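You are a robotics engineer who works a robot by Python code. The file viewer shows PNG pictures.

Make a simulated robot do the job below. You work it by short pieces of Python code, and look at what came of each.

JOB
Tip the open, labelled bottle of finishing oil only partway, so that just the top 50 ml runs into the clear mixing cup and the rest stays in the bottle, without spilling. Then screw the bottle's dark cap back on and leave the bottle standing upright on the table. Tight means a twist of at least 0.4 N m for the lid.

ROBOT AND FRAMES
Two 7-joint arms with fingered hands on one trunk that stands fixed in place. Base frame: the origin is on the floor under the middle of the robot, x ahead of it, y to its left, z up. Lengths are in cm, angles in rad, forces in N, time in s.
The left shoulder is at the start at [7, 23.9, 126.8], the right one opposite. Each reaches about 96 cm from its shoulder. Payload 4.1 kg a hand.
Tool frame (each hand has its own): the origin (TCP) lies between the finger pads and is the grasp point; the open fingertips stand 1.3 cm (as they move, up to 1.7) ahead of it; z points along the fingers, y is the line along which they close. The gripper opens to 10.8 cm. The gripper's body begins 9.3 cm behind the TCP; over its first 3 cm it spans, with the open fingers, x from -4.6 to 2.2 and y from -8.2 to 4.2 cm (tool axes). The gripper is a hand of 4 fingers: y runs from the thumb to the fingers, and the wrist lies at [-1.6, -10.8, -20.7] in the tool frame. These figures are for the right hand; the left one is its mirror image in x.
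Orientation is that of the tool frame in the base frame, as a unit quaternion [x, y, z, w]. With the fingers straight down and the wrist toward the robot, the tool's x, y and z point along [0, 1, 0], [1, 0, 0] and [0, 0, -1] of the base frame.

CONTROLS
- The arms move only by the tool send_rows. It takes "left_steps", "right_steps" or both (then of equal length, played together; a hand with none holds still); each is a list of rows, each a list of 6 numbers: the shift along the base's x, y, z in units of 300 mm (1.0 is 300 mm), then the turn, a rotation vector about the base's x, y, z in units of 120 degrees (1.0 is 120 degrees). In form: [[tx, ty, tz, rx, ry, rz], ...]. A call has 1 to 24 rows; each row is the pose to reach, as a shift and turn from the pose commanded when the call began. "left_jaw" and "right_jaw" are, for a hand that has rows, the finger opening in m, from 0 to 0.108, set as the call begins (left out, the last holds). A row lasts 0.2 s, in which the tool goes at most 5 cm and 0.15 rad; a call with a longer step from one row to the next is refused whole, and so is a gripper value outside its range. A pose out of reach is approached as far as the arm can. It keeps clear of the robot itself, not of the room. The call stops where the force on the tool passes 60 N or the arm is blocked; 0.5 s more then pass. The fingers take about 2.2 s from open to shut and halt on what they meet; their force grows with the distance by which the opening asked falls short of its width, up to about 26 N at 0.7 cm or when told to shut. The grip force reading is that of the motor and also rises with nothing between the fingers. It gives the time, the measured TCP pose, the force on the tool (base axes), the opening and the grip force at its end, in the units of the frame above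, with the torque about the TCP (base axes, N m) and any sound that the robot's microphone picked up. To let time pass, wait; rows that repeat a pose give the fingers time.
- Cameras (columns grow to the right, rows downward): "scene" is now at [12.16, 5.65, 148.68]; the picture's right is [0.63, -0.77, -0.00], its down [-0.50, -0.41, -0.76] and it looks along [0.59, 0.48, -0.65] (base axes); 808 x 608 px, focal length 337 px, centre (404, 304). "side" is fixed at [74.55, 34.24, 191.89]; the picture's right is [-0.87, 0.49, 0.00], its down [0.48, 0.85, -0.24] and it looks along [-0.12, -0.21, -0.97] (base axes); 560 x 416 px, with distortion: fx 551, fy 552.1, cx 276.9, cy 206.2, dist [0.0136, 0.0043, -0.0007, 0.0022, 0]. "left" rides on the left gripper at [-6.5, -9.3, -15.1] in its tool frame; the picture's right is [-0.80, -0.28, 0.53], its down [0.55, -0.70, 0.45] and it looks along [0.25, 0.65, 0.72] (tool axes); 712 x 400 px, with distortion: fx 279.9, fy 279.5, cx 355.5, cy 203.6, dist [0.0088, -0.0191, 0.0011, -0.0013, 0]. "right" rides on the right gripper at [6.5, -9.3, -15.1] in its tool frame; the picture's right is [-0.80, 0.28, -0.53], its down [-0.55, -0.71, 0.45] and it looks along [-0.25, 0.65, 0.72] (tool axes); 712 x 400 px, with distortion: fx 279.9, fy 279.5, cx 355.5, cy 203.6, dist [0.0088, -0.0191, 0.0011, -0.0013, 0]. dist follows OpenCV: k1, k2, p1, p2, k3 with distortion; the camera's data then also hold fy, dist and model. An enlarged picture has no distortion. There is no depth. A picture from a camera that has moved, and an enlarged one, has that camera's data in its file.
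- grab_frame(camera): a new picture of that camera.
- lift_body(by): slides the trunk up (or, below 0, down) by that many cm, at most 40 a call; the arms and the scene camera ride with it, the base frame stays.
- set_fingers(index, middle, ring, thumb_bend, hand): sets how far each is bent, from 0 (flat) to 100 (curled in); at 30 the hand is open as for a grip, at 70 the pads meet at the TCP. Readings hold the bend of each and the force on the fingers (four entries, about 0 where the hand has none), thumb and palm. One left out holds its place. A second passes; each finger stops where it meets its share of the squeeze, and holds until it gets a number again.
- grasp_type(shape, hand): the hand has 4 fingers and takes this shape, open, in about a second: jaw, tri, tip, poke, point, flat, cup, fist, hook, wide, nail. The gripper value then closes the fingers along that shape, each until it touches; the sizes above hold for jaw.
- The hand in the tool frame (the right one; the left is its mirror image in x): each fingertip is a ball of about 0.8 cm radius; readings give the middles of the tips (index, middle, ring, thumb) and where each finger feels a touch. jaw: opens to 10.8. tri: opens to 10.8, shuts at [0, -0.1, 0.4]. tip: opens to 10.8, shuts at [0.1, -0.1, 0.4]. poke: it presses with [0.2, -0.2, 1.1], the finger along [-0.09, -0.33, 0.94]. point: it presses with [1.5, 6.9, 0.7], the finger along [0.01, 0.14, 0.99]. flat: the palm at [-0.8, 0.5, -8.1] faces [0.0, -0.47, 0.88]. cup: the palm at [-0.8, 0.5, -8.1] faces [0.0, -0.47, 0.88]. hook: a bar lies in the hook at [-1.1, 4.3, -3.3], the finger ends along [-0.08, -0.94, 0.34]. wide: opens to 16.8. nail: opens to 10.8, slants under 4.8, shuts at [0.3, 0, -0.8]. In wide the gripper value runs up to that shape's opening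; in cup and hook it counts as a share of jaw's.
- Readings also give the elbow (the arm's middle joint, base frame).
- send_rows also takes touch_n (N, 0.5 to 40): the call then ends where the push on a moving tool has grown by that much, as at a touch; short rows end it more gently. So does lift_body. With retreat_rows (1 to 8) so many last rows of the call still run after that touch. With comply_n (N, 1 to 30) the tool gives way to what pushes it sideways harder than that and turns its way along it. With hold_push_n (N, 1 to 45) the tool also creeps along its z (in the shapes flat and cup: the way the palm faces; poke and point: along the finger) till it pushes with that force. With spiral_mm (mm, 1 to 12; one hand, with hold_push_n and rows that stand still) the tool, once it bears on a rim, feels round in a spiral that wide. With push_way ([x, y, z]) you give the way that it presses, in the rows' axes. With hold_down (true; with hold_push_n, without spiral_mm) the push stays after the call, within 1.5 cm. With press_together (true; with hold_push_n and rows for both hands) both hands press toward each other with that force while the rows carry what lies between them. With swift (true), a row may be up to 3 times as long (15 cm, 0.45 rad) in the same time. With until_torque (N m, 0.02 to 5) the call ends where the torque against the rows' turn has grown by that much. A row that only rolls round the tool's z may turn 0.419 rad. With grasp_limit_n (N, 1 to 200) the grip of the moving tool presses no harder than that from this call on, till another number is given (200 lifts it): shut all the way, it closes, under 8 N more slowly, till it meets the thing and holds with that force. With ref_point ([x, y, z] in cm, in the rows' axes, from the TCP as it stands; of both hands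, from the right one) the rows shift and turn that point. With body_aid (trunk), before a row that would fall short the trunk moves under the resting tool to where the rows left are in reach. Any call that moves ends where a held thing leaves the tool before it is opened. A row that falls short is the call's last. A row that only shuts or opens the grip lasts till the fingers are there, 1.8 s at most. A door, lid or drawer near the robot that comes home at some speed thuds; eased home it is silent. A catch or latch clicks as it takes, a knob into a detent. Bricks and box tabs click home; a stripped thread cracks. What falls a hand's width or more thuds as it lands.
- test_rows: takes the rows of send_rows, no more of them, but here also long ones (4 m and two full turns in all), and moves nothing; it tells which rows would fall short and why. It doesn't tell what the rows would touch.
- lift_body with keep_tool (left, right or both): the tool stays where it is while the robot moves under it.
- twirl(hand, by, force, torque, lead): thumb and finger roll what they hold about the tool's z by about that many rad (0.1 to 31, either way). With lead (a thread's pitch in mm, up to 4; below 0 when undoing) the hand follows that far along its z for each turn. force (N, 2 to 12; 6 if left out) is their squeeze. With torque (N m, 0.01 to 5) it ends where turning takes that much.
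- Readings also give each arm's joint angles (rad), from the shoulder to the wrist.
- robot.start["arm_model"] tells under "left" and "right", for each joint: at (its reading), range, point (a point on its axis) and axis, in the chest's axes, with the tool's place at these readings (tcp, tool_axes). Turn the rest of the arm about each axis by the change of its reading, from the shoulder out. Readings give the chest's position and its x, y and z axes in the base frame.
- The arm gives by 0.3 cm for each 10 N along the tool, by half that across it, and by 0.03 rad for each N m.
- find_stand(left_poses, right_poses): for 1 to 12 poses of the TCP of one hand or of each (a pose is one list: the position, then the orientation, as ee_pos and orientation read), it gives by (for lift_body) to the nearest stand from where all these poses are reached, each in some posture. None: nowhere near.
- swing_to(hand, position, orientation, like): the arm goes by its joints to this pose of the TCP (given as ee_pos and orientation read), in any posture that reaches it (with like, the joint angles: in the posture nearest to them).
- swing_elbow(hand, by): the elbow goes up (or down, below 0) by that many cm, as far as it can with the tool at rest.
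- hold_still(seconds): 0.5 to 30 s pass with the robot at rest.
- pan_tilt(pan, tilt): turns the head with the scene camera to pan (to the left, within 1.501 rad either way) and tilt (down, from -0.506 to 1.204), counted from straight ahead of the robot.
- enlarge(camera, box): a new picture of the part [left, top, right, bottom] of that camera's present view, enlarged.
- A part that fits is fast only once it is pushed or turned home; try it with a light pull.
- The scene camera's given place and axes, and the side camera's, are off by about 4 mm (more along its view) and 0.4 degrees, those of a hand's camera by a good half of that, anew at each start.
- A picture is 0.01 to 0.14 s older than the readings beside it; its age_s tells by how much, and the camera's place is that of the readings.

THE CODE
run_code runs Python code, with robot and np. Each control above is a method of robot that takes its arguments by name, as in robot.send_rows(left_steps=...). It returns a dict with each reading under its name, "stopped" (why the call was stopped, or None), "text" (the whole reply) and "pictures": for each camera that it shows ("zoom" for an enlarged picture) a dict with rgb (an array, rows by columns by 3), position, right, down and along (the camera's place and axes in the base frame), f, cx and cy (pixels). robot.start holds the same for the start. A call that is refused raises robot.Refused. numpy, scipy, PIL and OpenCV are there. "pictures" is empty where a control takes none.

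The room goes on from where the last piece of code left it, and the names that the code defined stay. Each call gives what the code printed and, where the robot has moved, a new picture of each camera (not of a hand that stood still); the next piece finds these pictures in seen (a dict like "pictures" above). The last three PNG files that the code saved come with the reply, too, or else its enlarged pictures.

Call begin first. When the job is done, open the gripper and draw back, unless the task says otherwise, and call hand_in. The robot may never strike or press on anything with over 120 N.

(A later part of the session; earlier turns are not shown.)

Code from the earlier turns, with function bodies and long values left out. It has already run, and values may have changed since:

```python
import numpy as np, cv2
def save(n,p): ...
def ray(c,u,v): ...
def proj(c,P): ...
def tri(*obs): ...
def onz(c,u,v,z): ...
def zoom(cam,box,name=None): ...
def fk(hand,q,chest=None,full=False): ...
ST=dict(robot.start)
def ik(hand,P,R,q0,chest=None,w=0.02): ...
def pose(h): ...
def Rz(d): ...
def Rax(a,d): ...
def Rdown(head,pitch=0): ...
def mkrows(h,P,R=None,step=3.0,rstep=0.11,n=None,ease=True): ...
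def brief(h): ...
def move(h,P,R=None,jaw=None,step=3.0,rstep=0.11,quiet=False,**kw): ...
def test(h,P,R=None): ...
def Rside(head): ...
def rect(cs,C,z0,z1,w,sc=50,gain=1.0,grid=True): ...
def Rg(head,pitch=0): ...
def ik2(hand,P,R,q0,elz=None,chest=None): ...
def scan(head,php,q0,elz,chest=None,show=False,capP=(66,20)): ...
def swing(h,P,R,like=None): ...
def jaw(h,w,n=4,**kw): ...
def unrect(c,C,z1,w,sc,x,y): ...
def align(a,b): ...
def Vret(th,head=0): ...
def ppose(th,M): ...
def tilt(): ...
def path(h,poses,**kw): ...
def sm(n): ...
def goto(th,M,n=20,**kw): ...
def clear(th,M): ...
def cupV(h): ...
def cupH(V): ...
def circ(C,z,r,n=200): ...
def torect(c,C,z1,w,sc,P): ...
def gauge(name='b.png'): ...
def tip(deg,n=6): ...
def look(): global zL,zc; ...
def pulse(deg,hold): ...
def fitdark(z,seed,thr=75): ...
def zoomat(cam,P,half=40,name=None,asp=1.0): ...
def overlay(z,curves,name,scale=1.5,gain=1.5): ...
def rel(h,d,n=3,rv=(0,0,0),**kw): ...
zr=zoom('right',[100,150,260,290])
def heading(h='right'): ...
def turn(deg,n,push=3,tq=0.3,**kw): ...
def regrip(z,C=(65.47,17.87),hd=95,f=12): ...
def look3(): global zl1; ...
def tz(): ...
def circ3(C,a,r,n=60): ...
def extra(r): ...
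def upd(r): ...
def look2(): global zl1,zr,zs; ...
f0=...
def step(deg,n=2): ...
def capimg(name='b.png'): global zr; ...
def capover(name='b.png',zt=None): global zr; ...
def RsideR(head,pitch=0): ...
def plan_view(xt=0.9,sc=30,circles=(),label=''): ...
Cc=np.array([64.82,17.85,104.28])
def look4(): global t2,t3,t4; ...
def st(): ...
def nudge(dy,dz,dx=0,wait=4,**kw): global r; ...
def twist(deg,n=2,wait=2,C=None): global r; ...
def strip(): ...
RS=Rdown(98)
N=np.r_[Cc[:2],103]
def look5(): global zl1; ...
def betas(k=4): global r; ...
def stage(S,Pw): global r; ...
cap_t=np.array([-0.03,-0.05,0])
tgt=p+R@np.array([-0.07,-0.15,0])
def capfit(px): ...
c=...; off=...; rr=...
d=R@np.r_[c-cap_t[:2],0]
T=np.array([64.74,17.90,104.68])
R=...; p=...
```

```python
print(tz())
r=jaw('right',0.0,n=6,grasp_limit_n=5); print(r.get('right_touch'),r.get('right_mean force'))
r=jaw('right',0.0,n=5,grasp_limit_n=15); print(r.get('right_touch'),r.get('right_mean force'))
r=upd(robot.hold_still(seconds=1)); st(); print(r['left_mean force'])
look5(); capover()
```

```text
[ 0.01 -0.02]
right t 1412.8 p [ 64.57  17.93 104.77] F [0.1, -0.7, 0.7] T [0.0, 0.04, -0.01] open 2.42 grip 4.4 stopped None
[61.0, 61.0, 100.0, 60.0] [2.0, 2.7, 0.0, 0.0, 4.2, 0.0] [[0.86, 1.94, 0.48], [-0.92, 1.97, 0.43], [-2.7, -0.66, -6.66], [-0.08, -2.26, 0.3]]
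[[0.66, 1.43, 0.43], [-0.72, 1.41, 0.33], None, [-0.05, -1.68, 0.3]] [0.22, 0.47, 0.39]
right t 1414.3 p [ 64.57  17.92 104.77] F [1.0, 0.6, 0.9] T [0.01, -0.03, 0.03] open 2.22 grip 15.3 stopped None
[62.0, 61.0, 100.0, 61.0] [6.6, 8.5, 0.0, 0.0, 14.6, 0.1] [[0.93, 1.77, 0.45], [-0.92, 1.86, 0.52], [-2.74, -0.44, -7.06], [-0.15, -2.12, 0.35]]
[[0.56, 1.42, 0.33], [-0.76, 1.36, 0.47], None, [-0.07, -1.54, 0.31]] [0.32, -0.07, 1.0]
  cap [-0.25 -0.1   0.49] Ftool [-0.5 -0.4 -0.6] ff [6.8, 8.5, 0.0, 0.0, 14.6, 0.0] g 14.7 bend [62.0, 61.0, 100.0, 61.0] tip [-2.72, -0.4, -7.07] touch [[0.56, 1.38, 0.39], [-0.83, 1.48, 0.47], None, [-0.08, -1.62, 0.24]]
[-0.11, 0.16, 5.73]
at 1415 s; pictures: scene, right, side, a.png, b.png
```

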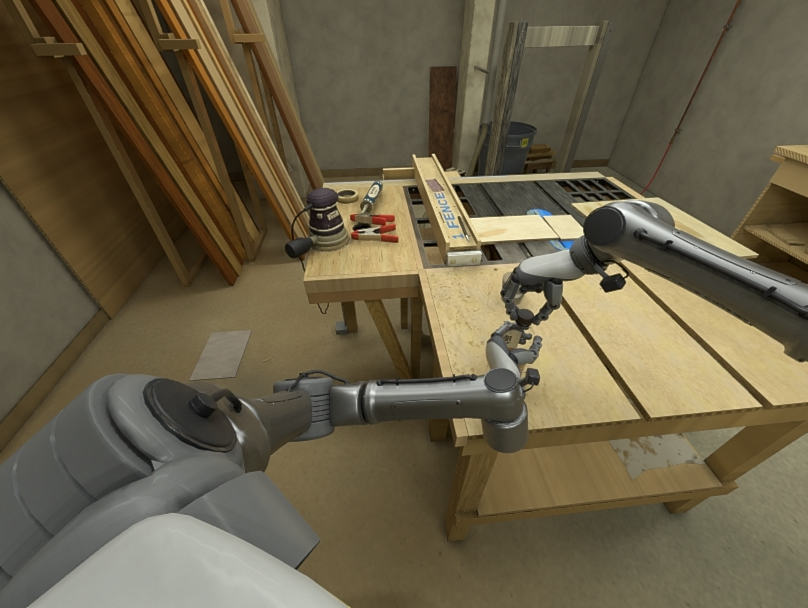

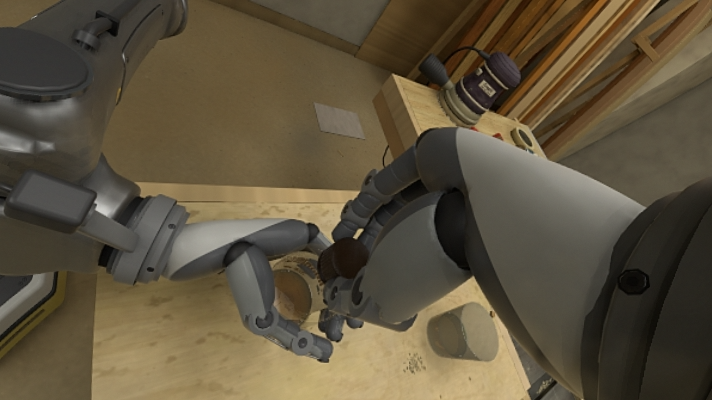

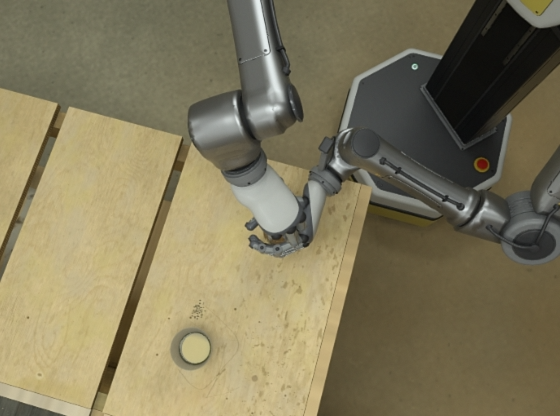

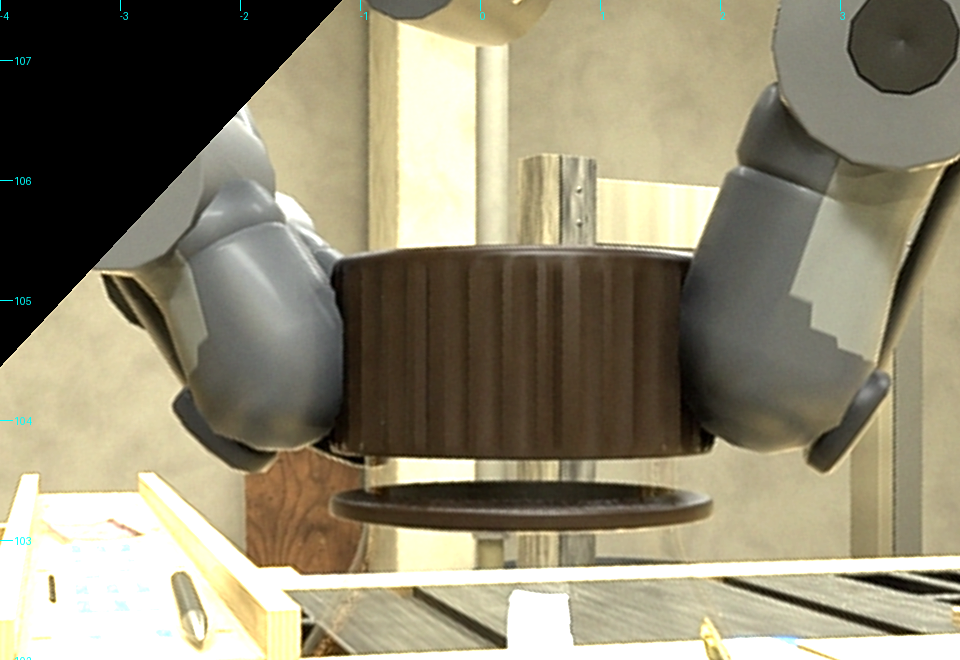

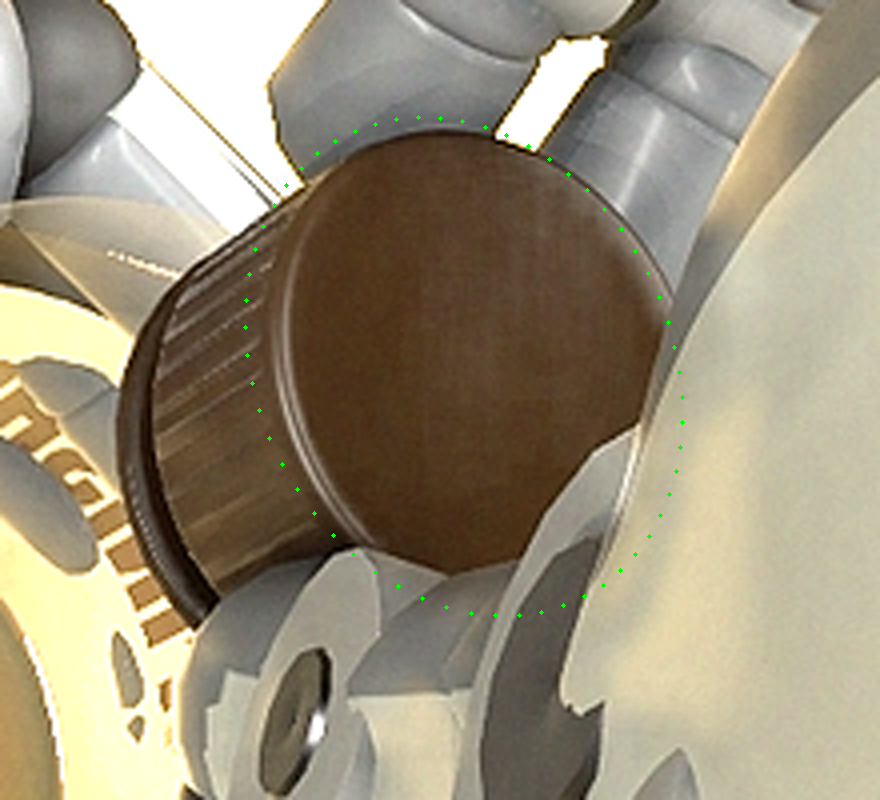

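```python
nudge(0,0,-0.05)
r=jaw('right',0.0,n=6,grasp_limit_n=200); print(r.get('right_touch'),r.get('right_mean force'))
r=upd(robot.hold_still(seconds=1)); st(); print(r['left_mean force'],r['left_finger forces'])
print(tz())
s_before=strip(); save('a.png',s_before)
```

```text
cap [-0.2  -0.13  0.5 ] Ftool [ 0.1 -0.9 -0.2] ff [6.7, 8.2, 0.1, 0.0, 14.8, 0.0] g 15.0 bend [62.0, 61.0, 100.0, 61.0] tip [-2.72, -0.4, -7.07] touch [[0.65, 1.39, 0.44], [-0.77, 1.39, 0.47], None, [0.06, -1.54, 0.28]]
right t 1418.7 p [ 64.62  17.95 104.78] F [0.5, -1.7, -0.1] T [0.04, 0.0, 0.07] open 1.96 grip 25.9 stopped None
[63.0, 62.0, 100.0, 61.0] [11.4, 13.2, 0.1, 0.0, 26.2, 0.0] [[0.97, 1.71, 0.35], [-1.02, 1.93, 0.42], [-2.72, -0.4, -7.07], [-0.05, -1.94, 0.28]]
[[0.76, 1.32, 0.38], [-0.79, 1.46, 0.43], None, [0.02, -1.54, 0.34]] [0.37, -0.95, 0.52]
  cap [-0.2  -0.13  0.5 ] Ftool [-0.3 -1.3  0.1] ff [13.5, 13.4, 0.0, 0.0, 26.2, 0.0] g 25.5 bend [63.0, 62.0, 100.0, 60.0] tip [-2.72, -0.4, -7.07] touch [[0.74, 1.31, 0.4], [-0.79, 1.38, 0.42], None, [0.04, -1.61, 0.39]]
[0.35, 0.85, 5.79] [17.2, 11.8, 3.3, 0.0, 32.0, 0.1]
[ 0.09 -0.14]
at 1421 s; pictures: scene, side, a.png
```

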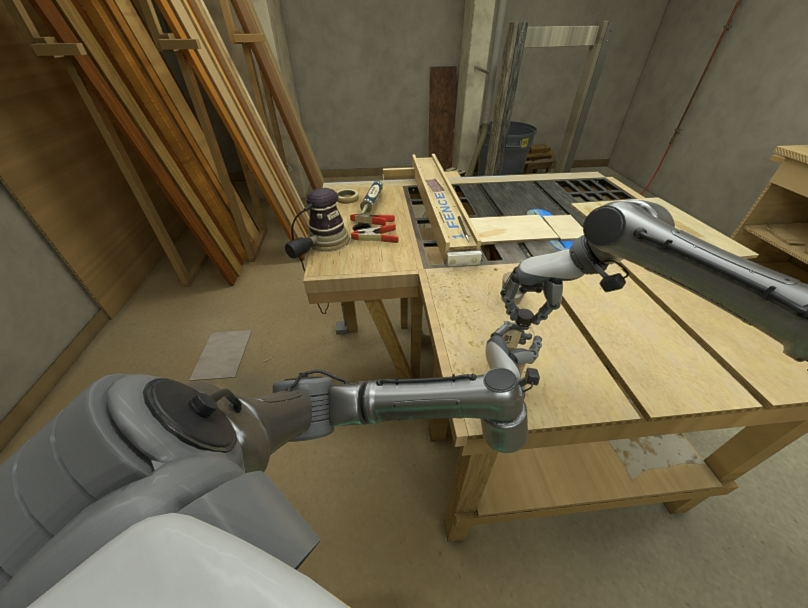

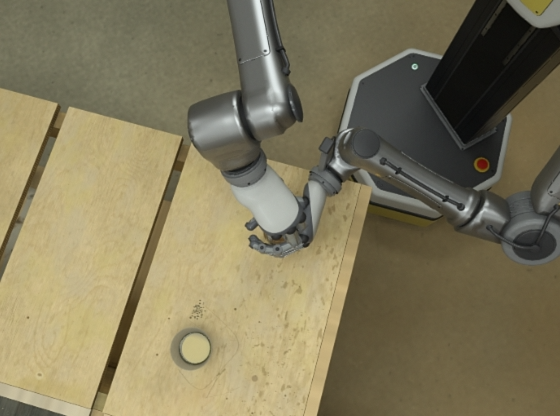

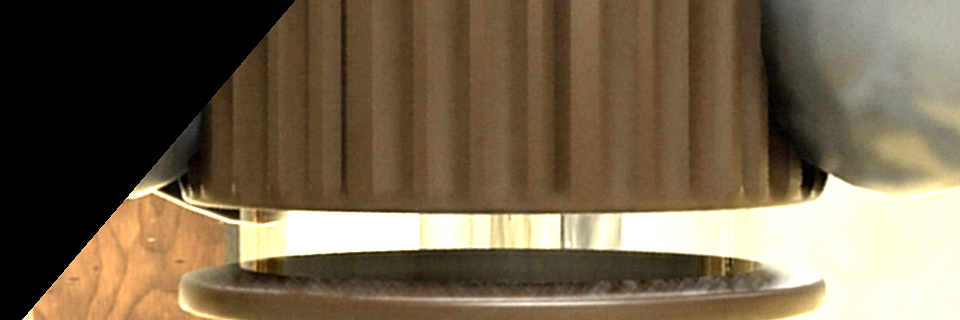

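```python
log=[]
def tstep(deg,wait=2):
    global r
    p,R=pose('right')
    rows=[[0,0,0,0,0,deg/120*s] for s in [0.5,1]+[1]*wait]
    r=upd(robot.send_rows(right_steps=rows,ref_point=(R@cap_t).tolist()))
    F=np.array(r.get('right_mean force',r['right_wrist_force']))
    FL=np.array(r.get('left_mean force',r['left_wrist_force']))
    pl,_=pose('left')
    TL=np.array(r['left_ft_torque'])+np.cross((pl-Cc)/100,FL-np.array([0,0,5.7]))
    print('hd %.1f Tz %.2f left %.2f'%(heading(),r['right_ft_torque'][2],TL[2]),'Ftool',(R.T@F).round(1),'ff',r['right_finger forces'],'open',r['right_opening'],'touch',r.get('right_touch'),r['stopped'])
    log.append((heading(),r['right_ft_torque'][2],TL[2]))
    return r['right_ft_torque'][2],F
best=0;nb=0
for i in range(12):
    t,F=tstep(-2)
    if t>best+0.01: best=t;nb=0
    else: nb+=1
    if t>=0.5 or np.linalg.norm(F[:2])>4 or nb>=3 or t<best-0.07 or r['stopped']: break
print(tz())
s_after=strip(); save('a.png',np.vstack([s_before,s_after]))
```

```text
hd 96.1 Tz 0.11 left -0.11 Ftool [ 1.  -1.3 -0.4] ff [12.9, 13.8, 0.1, 0.1, 25.8, 0.1] open 2.01 touch [[0.72, 1.3, 0.34], [-0.87, 1.41, 0.42], None, [-0.16, -1.58, 0.28]] None
hd 94.0 Tz 0.10 left -0.14 Ftool [ 1.  -0.7 -0.5] ff [11.9, 14.4, 0.1, 0.0, 23.7, 0.0] open 1.98 touch [[0.65, 1.33, 0.32], [-0.87, 1.45, 0.49], None, [-0.15, -1.55, 0.23]] None
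hd 92.3 Tz 0.20 left -0.21 Ftool [ 1.5 -0.5 -0. ] ff [13.0, 14.1, 0.0, 0.0, 23.3, 0.0] open 1.97 touch [[0.62, 1.31, 0.31], [-0.95, 1.4, 0.53], None, [-0.22, -1.58, 0.23]] None
hd 90.3 Tz 0.29 left -0.27 Ftool [1.4 0.1 0. ] ff [13.8, 14.6, 0.1, 0.0, 22.6, 0.0] open 1.97 touch [[0.64, 1.34, 0.38], [-0.97, 1.49, 0.47], None, [-0.21, -1.56, 0.28]] None
hd 88.3 Tz 0.20 left -0.19 Ftool [ 1.9 -0.5  0.5] ff [12.7, 13.7, 0.0, 0.0, 23.3, 0.0] open 1.94 touch [[0.68, 1.35, 0.43], [-0.71, 1.53, 0.49], None, [-0.2, -1.47, 0.29]] None
[ 0.243 -0.317]
at 1429 s; pictures: scene, right, side, a.png
```

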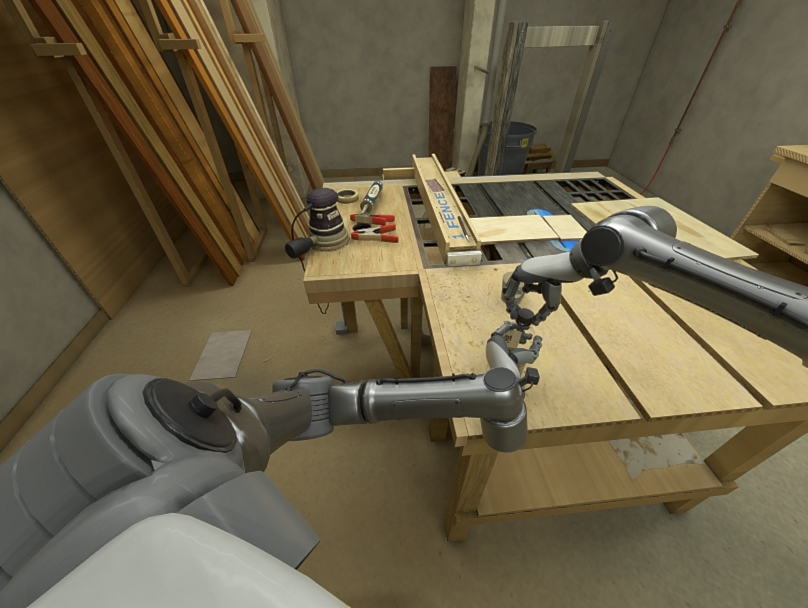

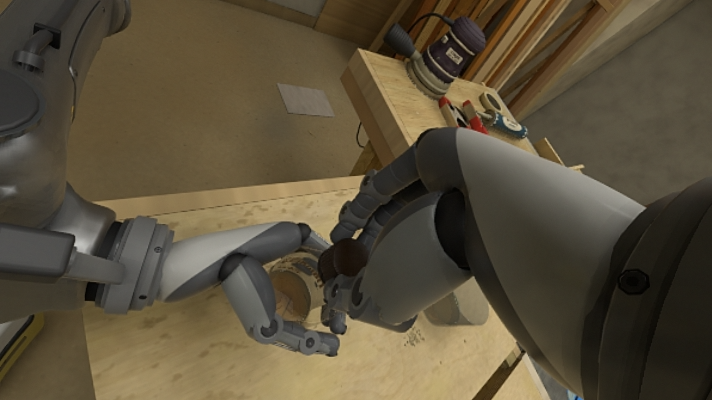

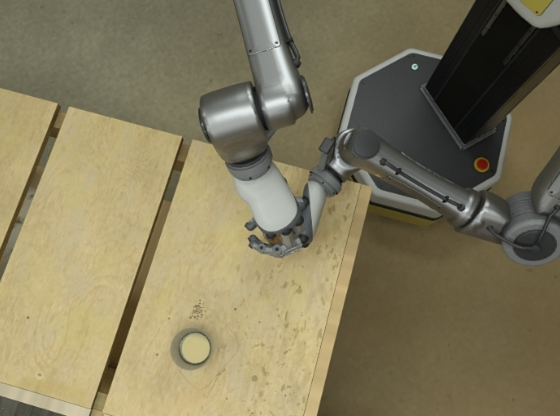

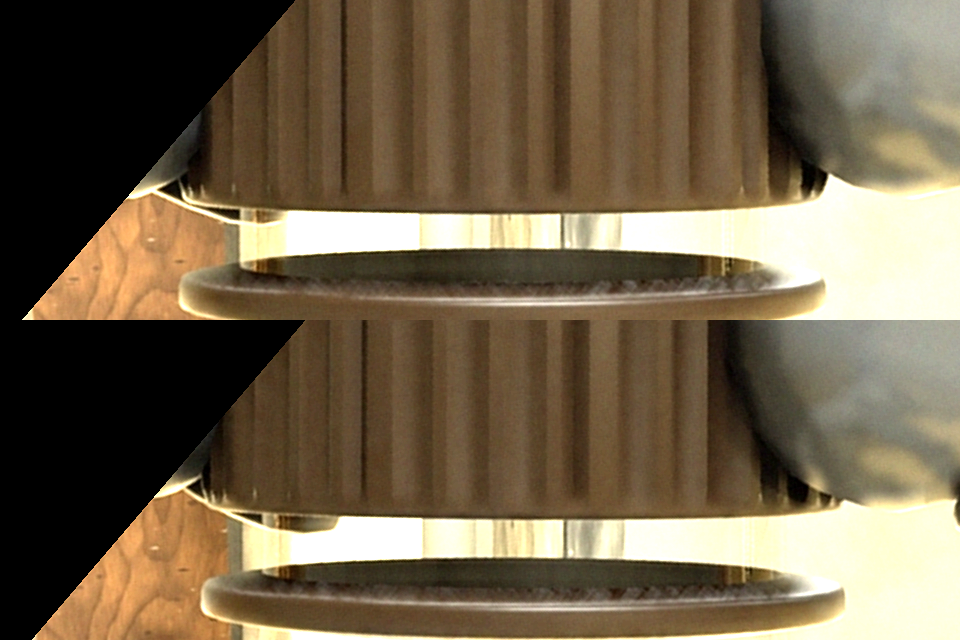

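```python
best=0;nb=0
for i in range(12):
    t,F=tstep(-2.5,wait=1)
    if t>best+0.01: best=t;nb=0
    else: nb+=1
    if t>=0.52 or np.linalg.norm(F[:2])>4.5 or nb>=4 or t<best-0.14 or r['stopped']: break
print(tz())
s_after=strip(); save('a.png',np.vstack([s_before,s_after]))
```

```text
hd 85.8 Tz 0.30 left -0.31 Ftool [ 0.7  0.4 -0.2] ff [14.4, 14.7, 0.0, 0.1, 22.6, 0.0] open 1.95 touch [[0.71, 1.31, 0.35], [-0.68, 1.46, 0.49], None, [-0.11, -1.5, 0.3]] None
hd 83.5 Tz 0.34 left -0.34 Ftool [ 1.2  1.1 -1.3] ff [15.7, 14.3, 0.0, 0.0, 22.9, 0.1] open 1.94 touch [[0.58, 1.3, 0.4], [-0.7, 1.47, 0.55], None, [-0.03, -1.46, 0.32]] None
hd 80.9 Tz 0.39 left -0.36 Ftool [ 1.4  0.7 -2.3] ff [15.3, 14.3, 0.1, 0.0, 23.5, 0.1] open 1.94 touch [[0.67, 1.32, 0.45], [-0.69, 1.51, 0.52], None, [-0.12, -1.56, 0.3]] None
hd 78.5 Tz 0.42 left -0.39 Ftool [ 2.1  0.9 -2.2] ff [14.6, 14.3, 0.0, 0.0, 23.7, 0.0] open 1.94 touch [[0.62, 1.18, 0.41], [-0.67, 1.5, 0.45], None, [-0.12, -1.43, 0.28]] None
hd 76.0 Tz 0.34 left -0.36 Ftool [ 2.7  1.4 -2.6] ff [14.4, 16.1, 0.0, 0.0, 25.0, 0.0] open 1.95 touch [[0.77, 1.15, 0.43], [-0.63, 1.49, 0.49], None, [-0.09, -1.67, 0.24]] None
hd 73.1 Tz 0.12 left -0.20 Ftool [ 4.1  1.  -2.8] ff [13.4, 16.9, 0.1, 0.1, 22.3, 0.0] open 1.9 touch [[0.57, 1.15, 0.47], [-0.68, 1.6, 0.48], None, [-0.4, -1.5, 0.31]] None
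[ 0.14  -0.167]
at 1438 s; pictures: scene, right, side, a.png
```

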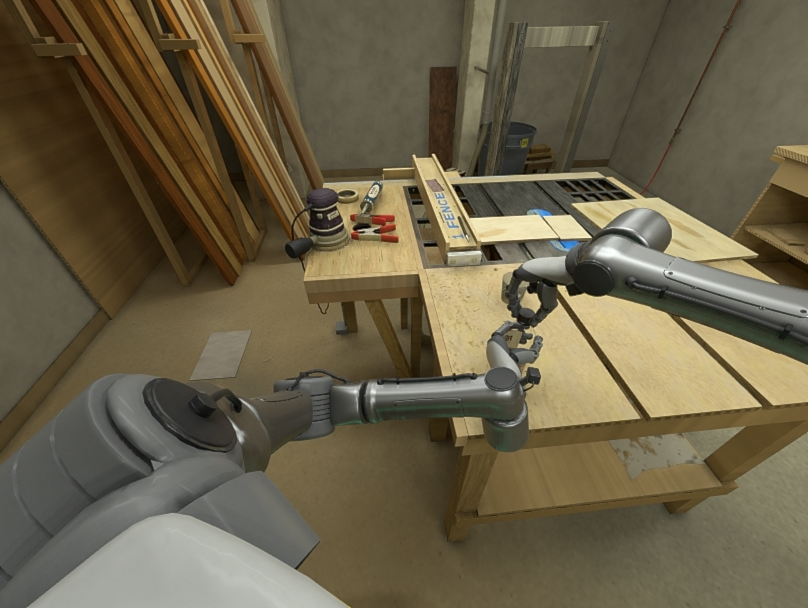

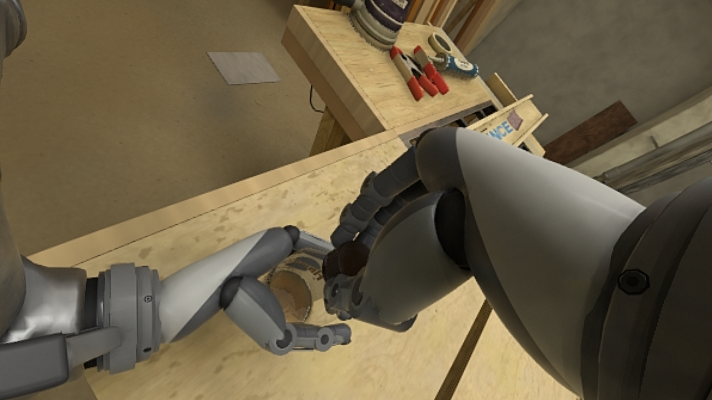

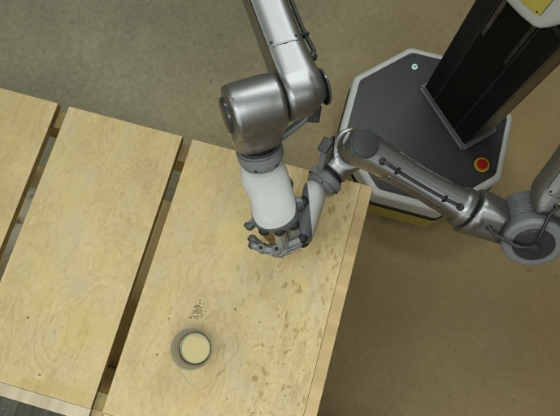

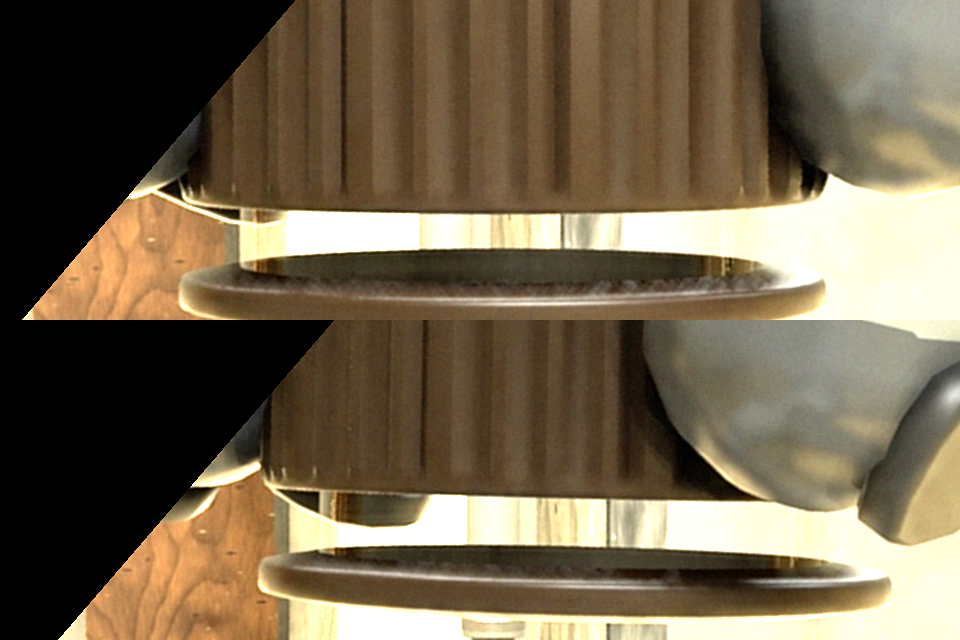

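```python
print(ST['right_fingertips'],ST['right_bend'])
r=jaw('right',0.0,n=4,grasp_limit_n=8)
r=jaw('right',0.045,n=6)
r=upd(robot.hold_still(seconds=1)); print(r['left_mean force'],r['left_ft_torque'],r['left_finger forces'],r['left_elbow'])
s_after=strip(); save('c.png',np.vstack([s_before,s_after]))
look5(); capover()
```

```text
[[0.96, 1.54, 0.35], [-0.92, 2.02, 0.52], [-2.72, -0.4, -7.07], [-0.1, -1.98, 0.29]] [65.0, 61.0, 100.0, 61.0]
right t 1439.4 p [ 64.75  18.03 104.77] F [-2.8, 1.1, 2.6] T [0.01, 0.04, 0.06] open 2.21 grip 7.9 stopped None
[64.0, 60.0, 100.0, 61.0] [3.0, 6.8, 0.1, 0.0, 8.0, 0.0] [[0.86, 1.64, 0.4], [-0.92, 2.02, 0.52], [-2.72, -0.4, -7.07], [-0.09, -2.1, 0.32]]
right t 1442.1 p [ 64.81  17.98 104.64] F [-0.4, -0.1, 0.9] T [0.01, 0.0, -0.03] open 4.54 grip 0.0 stopped None
[53.0, 53.0, 95.0, 53.0] [0.1, 0.0, 0.1, 0.0, 0.0, 0.0] [[0.86, 2.95, 0.45], [-0.87, 3.0, 0.44], [-2.65, -0.66, -5.95], [-0.27, -3.2, 0.33]]
[-0.87, -0.78, 6.52] [0.03, 0.22, -0.05] [17.4, 10.5, 2.9, 0.0, 32.2, 0.0] [26.55, 39.01, 97.84]
at 1443 s; pictures: scene, right, side, c.png, a.png, b.png
```

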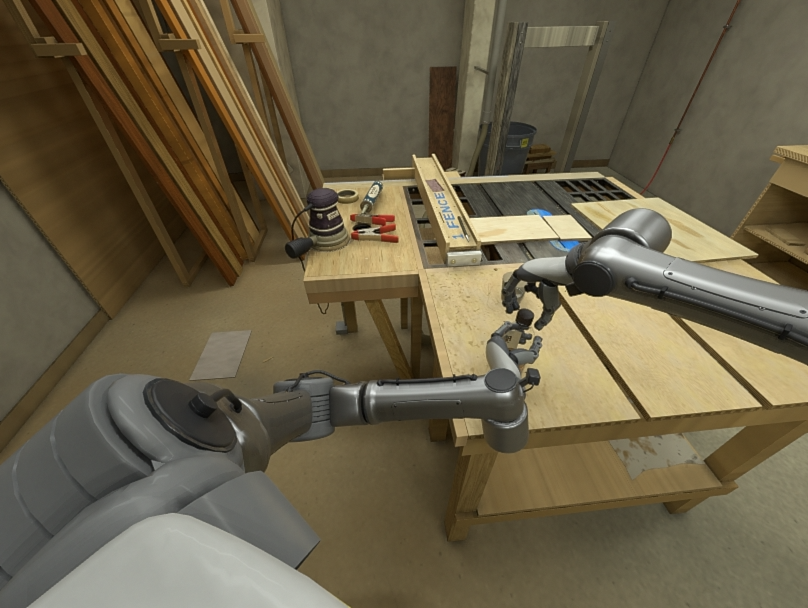

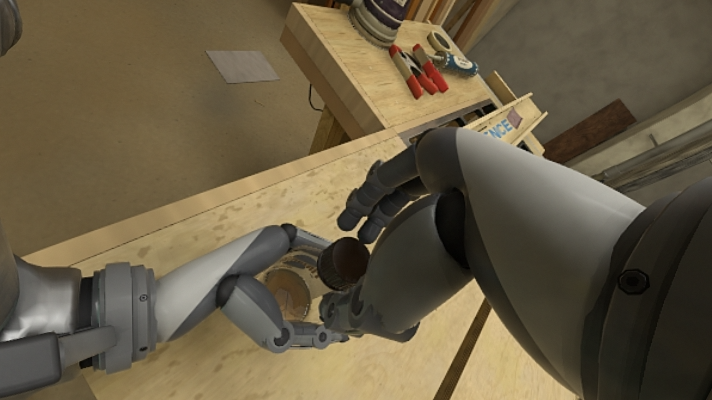

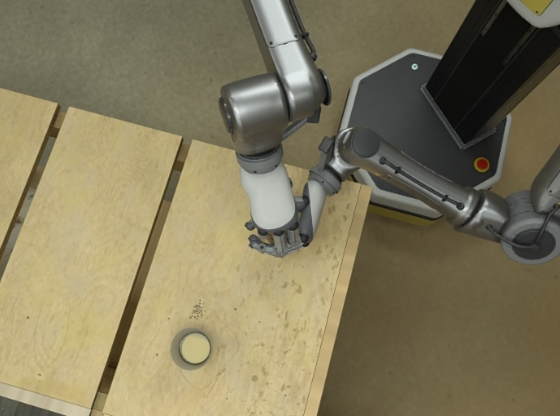

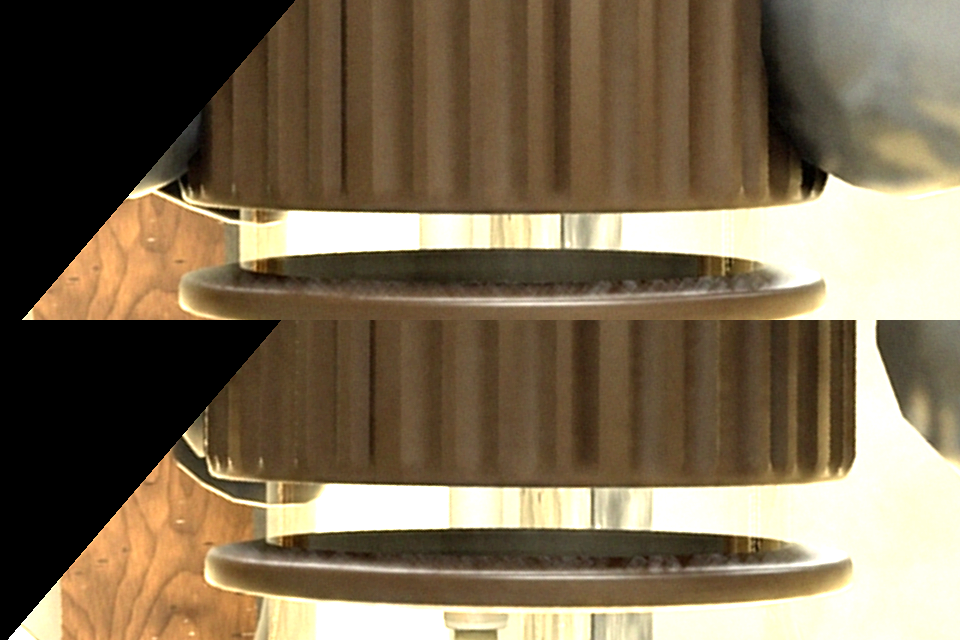

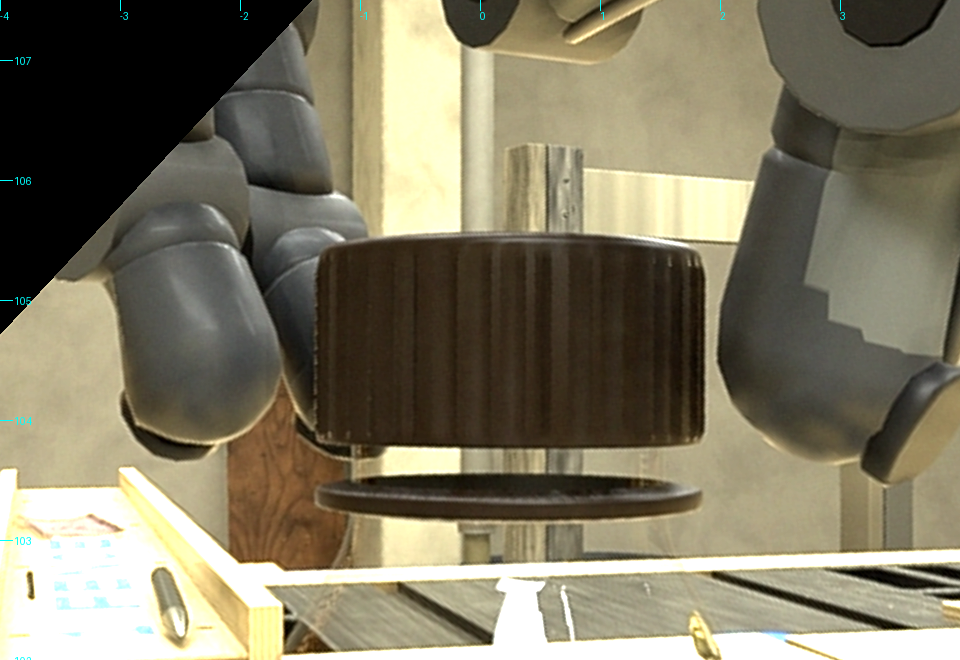

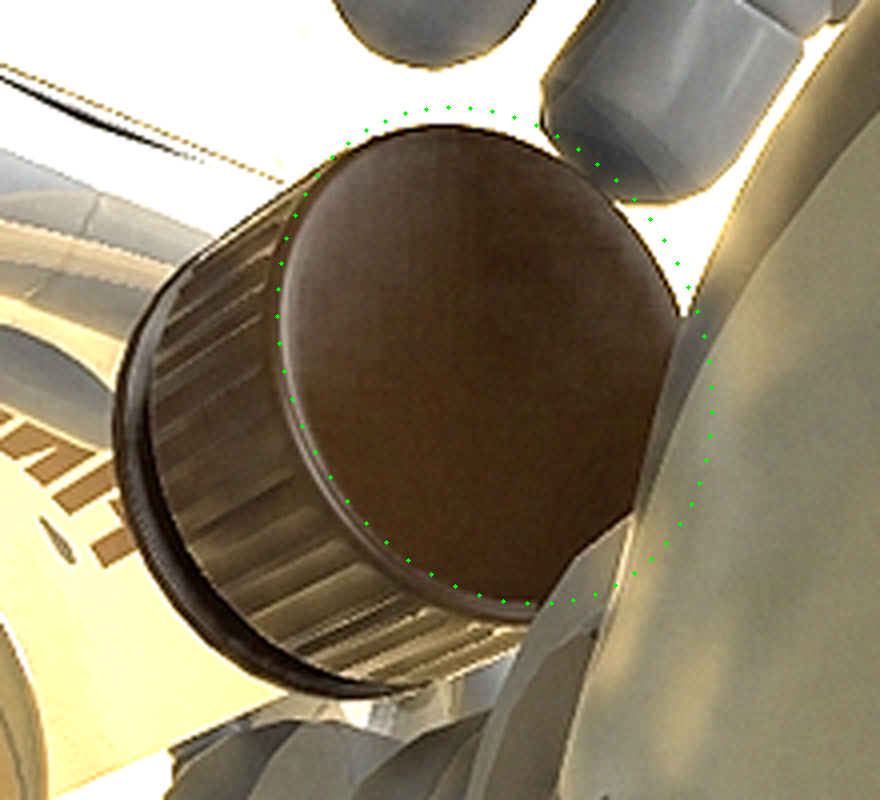

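```python
def cxest(n=4):
    T=[];U=[];F=[];ff=[]
    for i in range(n):
        q=upd(robot.send_rows(right_steps=[[0]*6]*2))
        T.append(q['right_fingertips']);F.append(q['right_mean force']);ff.append(q['right_finger forces'])
        t=q.get('right_touch')
        if t and all(t[k] is not None for k in (0,1,3)): U.append([t[0],t[1],t[3]])
    T=np.mean(T,0);p,R=pose('right')
    print(' tips',T[[0,1,3]].round(2).tolist(),'di',round(T[0,1]-T[1,1],2),'Ftool',(R.T@np.mean(F,0)).round(1),'ff',np.mean(ff,0).round(1),'Tz',q['right_ft_torque'][2])
    if U:
        U=np.mean(U,0);A=np.c_[2*U[:,0],2*U[:,1],np.ones(3)];s=np.linalg.solve(A,(U[:,:2]**2).sum(1))
        print(' touch',U.round(2).tolist(),'centre',s[:2].round(2))
p,R=pose('right')
rel('right',R@np.array([-0.30,0,0]),n=4)
r=jaw('right',0.0,n=6,grasp_limit_n=5); cxest()
capover()
```

```text
right t 1444.5 p [ 65.08  17.76 104.75] F [-0.2, -0.8, 0.5] T [-0.01, 0.02, 0.0] open 4.54 grip 0.2 stopped None
right t 1447.2 p [ 65.08  17.76 104.76] F [-0.4, 0.0, 0.2] T [0.02, 0.0, 0.01] open 2.36 grip 4.9 stopped None
[60.0, 62.0, 100.0, 61.0] [2.3, 2.2, 0.0, 0.0, 5.1, 0.0] [[1.0, 2.07, 0.49], [-0.9, 1.82, 0.37], [-2.77, -0.64, -6.89], [-0.1, -2.2, 0.33]]
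 tips [[0.98, 2.07, 0.48], [-0.9, 1.82, 0.37], [-0.1, -2.2, 0.33]] di 0.25 Ftool [-0.3 -0.2 -0.2] ff [2.5 2.2 0.1 0.  5.  0. ] Tz 0.01
 touch [[0.8, 1.48, 0.51], [-0.49, 1.42, 0.44], [0.02, -1.48, 0.31]] centre [0.23 0.05]
at 1451 s; pictures: scene, right, side, b.png
```

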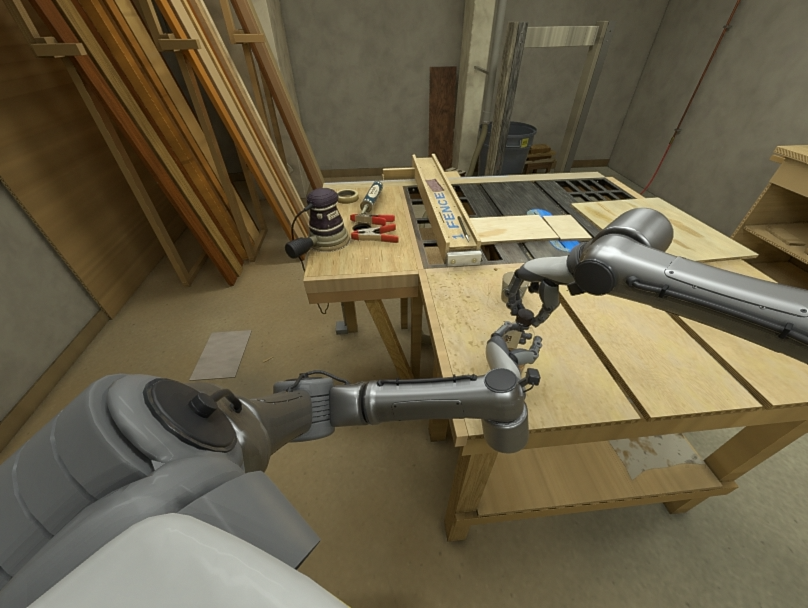

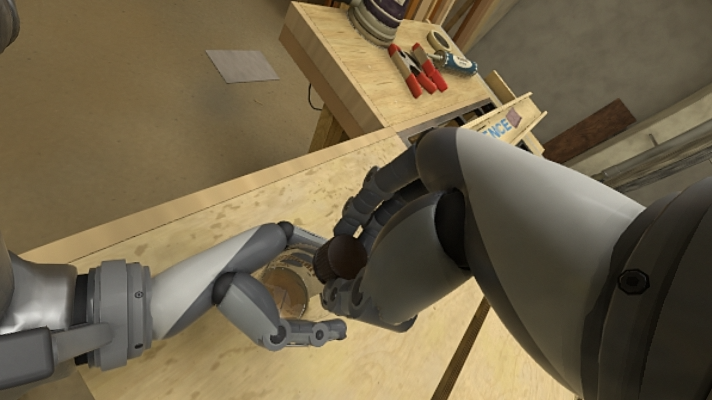

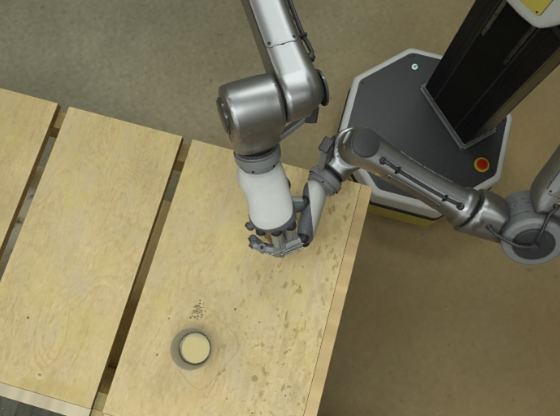

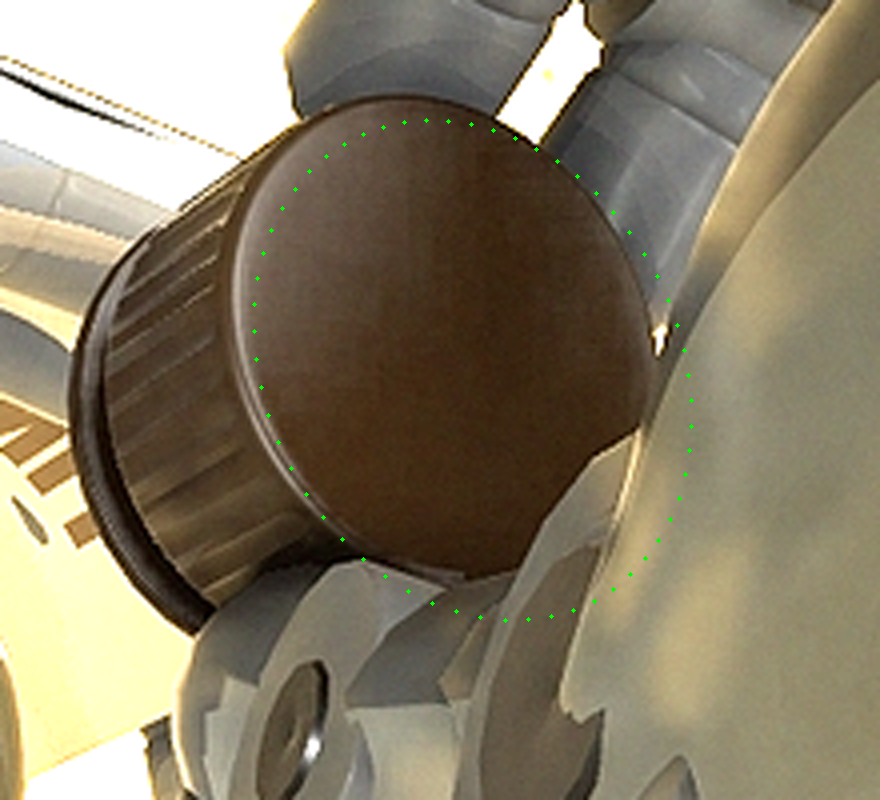

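```python
r=jaw('right',0.0,n=5,grasp_limit_n=15)
r=jaw('right',0.0,n=6,grasp_limit_n=200); cxest(3)
p,R=pose('right')
rel('right',R@np.array([0,0.12,0]),n=2); cxest(3)
```

```text
right t 1452.3 p [ 65.07  17.75 104.75] F [0.8, -0.3, 0.9] T [0.05, 0.01, 0.0] open 2.22 grip 14.8 stopped None
[60.0, 63.0, 100.0, 61.0] [7.4, 4.9, 0.1, 0.0, 13.7, 0.1] [[0.83, 1.93, 0.43], [-1.06, 1.72, 0.5], [-2.66, -0.46, -7.05], [-0.16, -1.96, 0.32]]
right t 1454.0 p [ 65.08  17.75 104.72] F [0.0, -1.9, 0.6] T [-0.01, 0.0, -0.02] open 2.07 grip 25.7 stopped None
[61.0, 64.0, 100.0, 61.0] [13.7, 8.8, 0.0, 0.0, 24.8, 0.1] [[0.97, 2.01, 0.39], [-0.99, 1.65, 0.4], [-2.66, -0.46, -7.05], [-0.04, -1.91, 0.29]]
 tips [[0.97, 2.01, 0.39], [-0.99, 1.65, 0.4], [-0.06, -2.01, 0.26]] di 0.36 Ftool [-1.7 -1.   0. ] ff [13.1 10.8  0.1  0.  25.1  0. ] Tz -0.03
 touch [[0.86, 1.48, 0.4], [-0.58, 1.29, 0.38], [0.01, -1.36, 0.3]] centre [0.31 0.09]
right t 1458.4 p [ 64.93  17.89 104.71] F [0.8, -2.5, 0.4] T [-0.04, 0.02, 0.01] open 2.06 grip 25.9 stopped None
 tips [[0.97, 2.01, 0.39], [-0.99, 1.65, 0.4], [-0.06, -2.01, 0.26]] di 0.36 Ftool [-2.  -2.3  0.2] ff [12.8 10.3  0.   0.  25.6  0. ] Tz 0.0
 touch [[0.91, 1.53, 0.37], [-0.62, 1.3, 0.42], [-0.0, -1.49, 0.24]] centre [0.35 0.05]
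at 1461 s; pictures: scene, right, side
```

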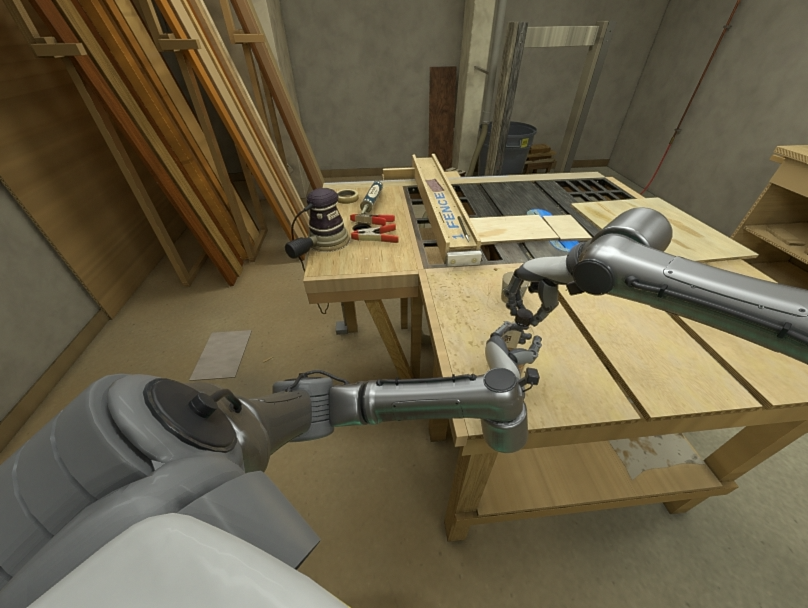

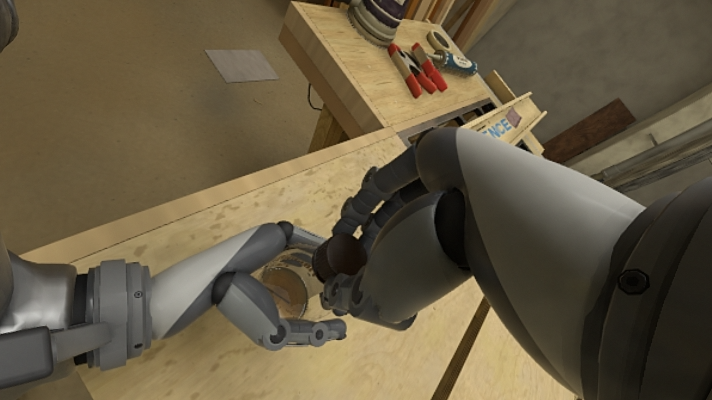

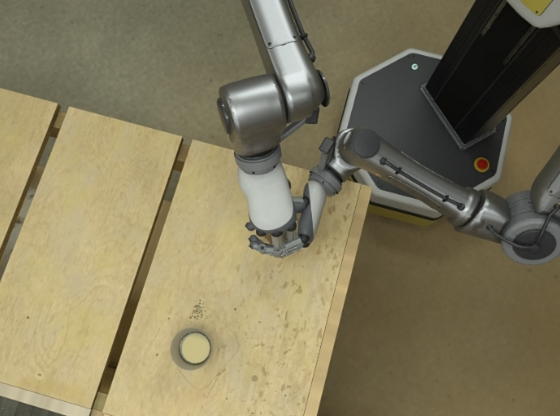

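```python
r=jaw('right',0.0,n=3,grasp_limit_n=8)
r=jaw('right',0.036,n=5)
p,R=pose('right')
rel('right',R@np.array([0.12,-0.08,0]),n=3)
r=jaw('right',0.0,n=6,grasp_limit_n=5); cxest(3)
r=jaw('right',0.0,n=5,grasp_limit_n=15)
r=jaw('right',0.0,n=6,grasp_limit_n=200); cxest(3)
```

```text
right t 1462.2 p [ 64.99  17.88 104.72] F [1.5, -1.6, -0.4] T [-0.02, -0.01, -0.01] open 2.26 grip 8.0 stopped None
[61.0, 63.0, 100.0, 61.0] [5.1, 4.3, 0.0, 0.0, 9.2, 0.1] [[0.87, 1.96, 0.38], [-0.95, 1.63, 0.29], [-2.66, -0.46, -7.05], [-0.09, -2.22, 0.28]]
right t 1464.5 p [ 64.97  17.92 104.72] F [-0.5, -0.8, 0.2] T [0.02, -0.01, 0.01] open 3.49 grip 0.0 stopped None
[57.0, 57.0, 95.0, 58.0] [0.0, 0.0, 0.1, 0.0, 0.1, 0.0] [[0.95, 2.53, 0.35], [-0.96, 2.5, 0.37], [-2.68, -0.79, -6.05], [-0.14, -2.56, 0.32]]
right t 1465.6 p [ 64.98  17.96 104.72] F [0.6, -0.3, -1.0] T [0.0, 0.0, -0.01] open 3.49 grip 0.0 stopped None
right t 1467.9 p [ 64.94  17.91 104.68] F [1.3, -1.7, 0.5] T [-0.02, 0.02, 0.03] open 2.51 grip 3.7 stopped None
[60.0, 61.0, 99.0, 61.0] [1.4, 1.5, 0.0, 0.0, 4.2, 0.0] [[1.02, 2.13, 0.37], [-0.96, 1.99, 0.4], [-2.67, -0.7, -6.6], [-0.04, -2.26, 0.32]]
 tips [[1.02, 2.13, 0.37], [-0.96, 1.99, 0.4], [-0.04, -2.26, 0.32]] di 0.14 Ftool [-1.  -1.1 -0.7] ff [1.6 1.5 0.  0.  4.2 0. ] Tz 0.02
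 touch [[0.7, 1.49, 0.44], [-0.71, 1.38, 0.4], [0.03, -1.52, 0.3]] centre [0.11 0.04]
right t 1472.1 p [ 64.94  17.91 104.68] F [0.2, -0.7, 0.6] T [-0.03, -0.02, 0.01] open 2.34 grip 10.5 stopped None
[61.0, 62.0, 100.0, 62.0] [5.1, 4.5, 0.0, 0.0, 10.1, 0.0] [[0.87, 1.95, 0.4], [-0.87, 1.85, 0.29], [-2.72, -0.58, -7.13], [-0.09, -2.11, 0.28]]
right t 1473.8 p [ 64.95  17.84 104.69] F [1.6, -1.5, 0.8] T [-0.02, -0.01, 0.05] open 2.04 grip 26.1 stopped None
[62.0, 63.0, 100.0, 61.0] [14.1, 11.2, 0.0, 0.0, 25.6, 0.0] [[1.02, 1.9, 0.41], [-0.98, 1.73, 0.42], [-2.72, -0.58, -7.13], [-0.13, -2.04, 0.24]]
 tips [[1.02, 1.9, 0.41], [-0.98, 1.73, 0.42], [-0.13, -2.04, 0.24]] di 0.17 Ftool [-1.4 -1.6 -0.2] ff [14.2 11.2  0.   0.1 25.6  0. ] Tz 0.05
 touch [[0.69, 1.5, 0.42], [-0.68, 1.41, 0.42], [0.0, -1.49, 0.29]] centre [0.1  0.06]
at 1476 s; pictures: scene, side
```

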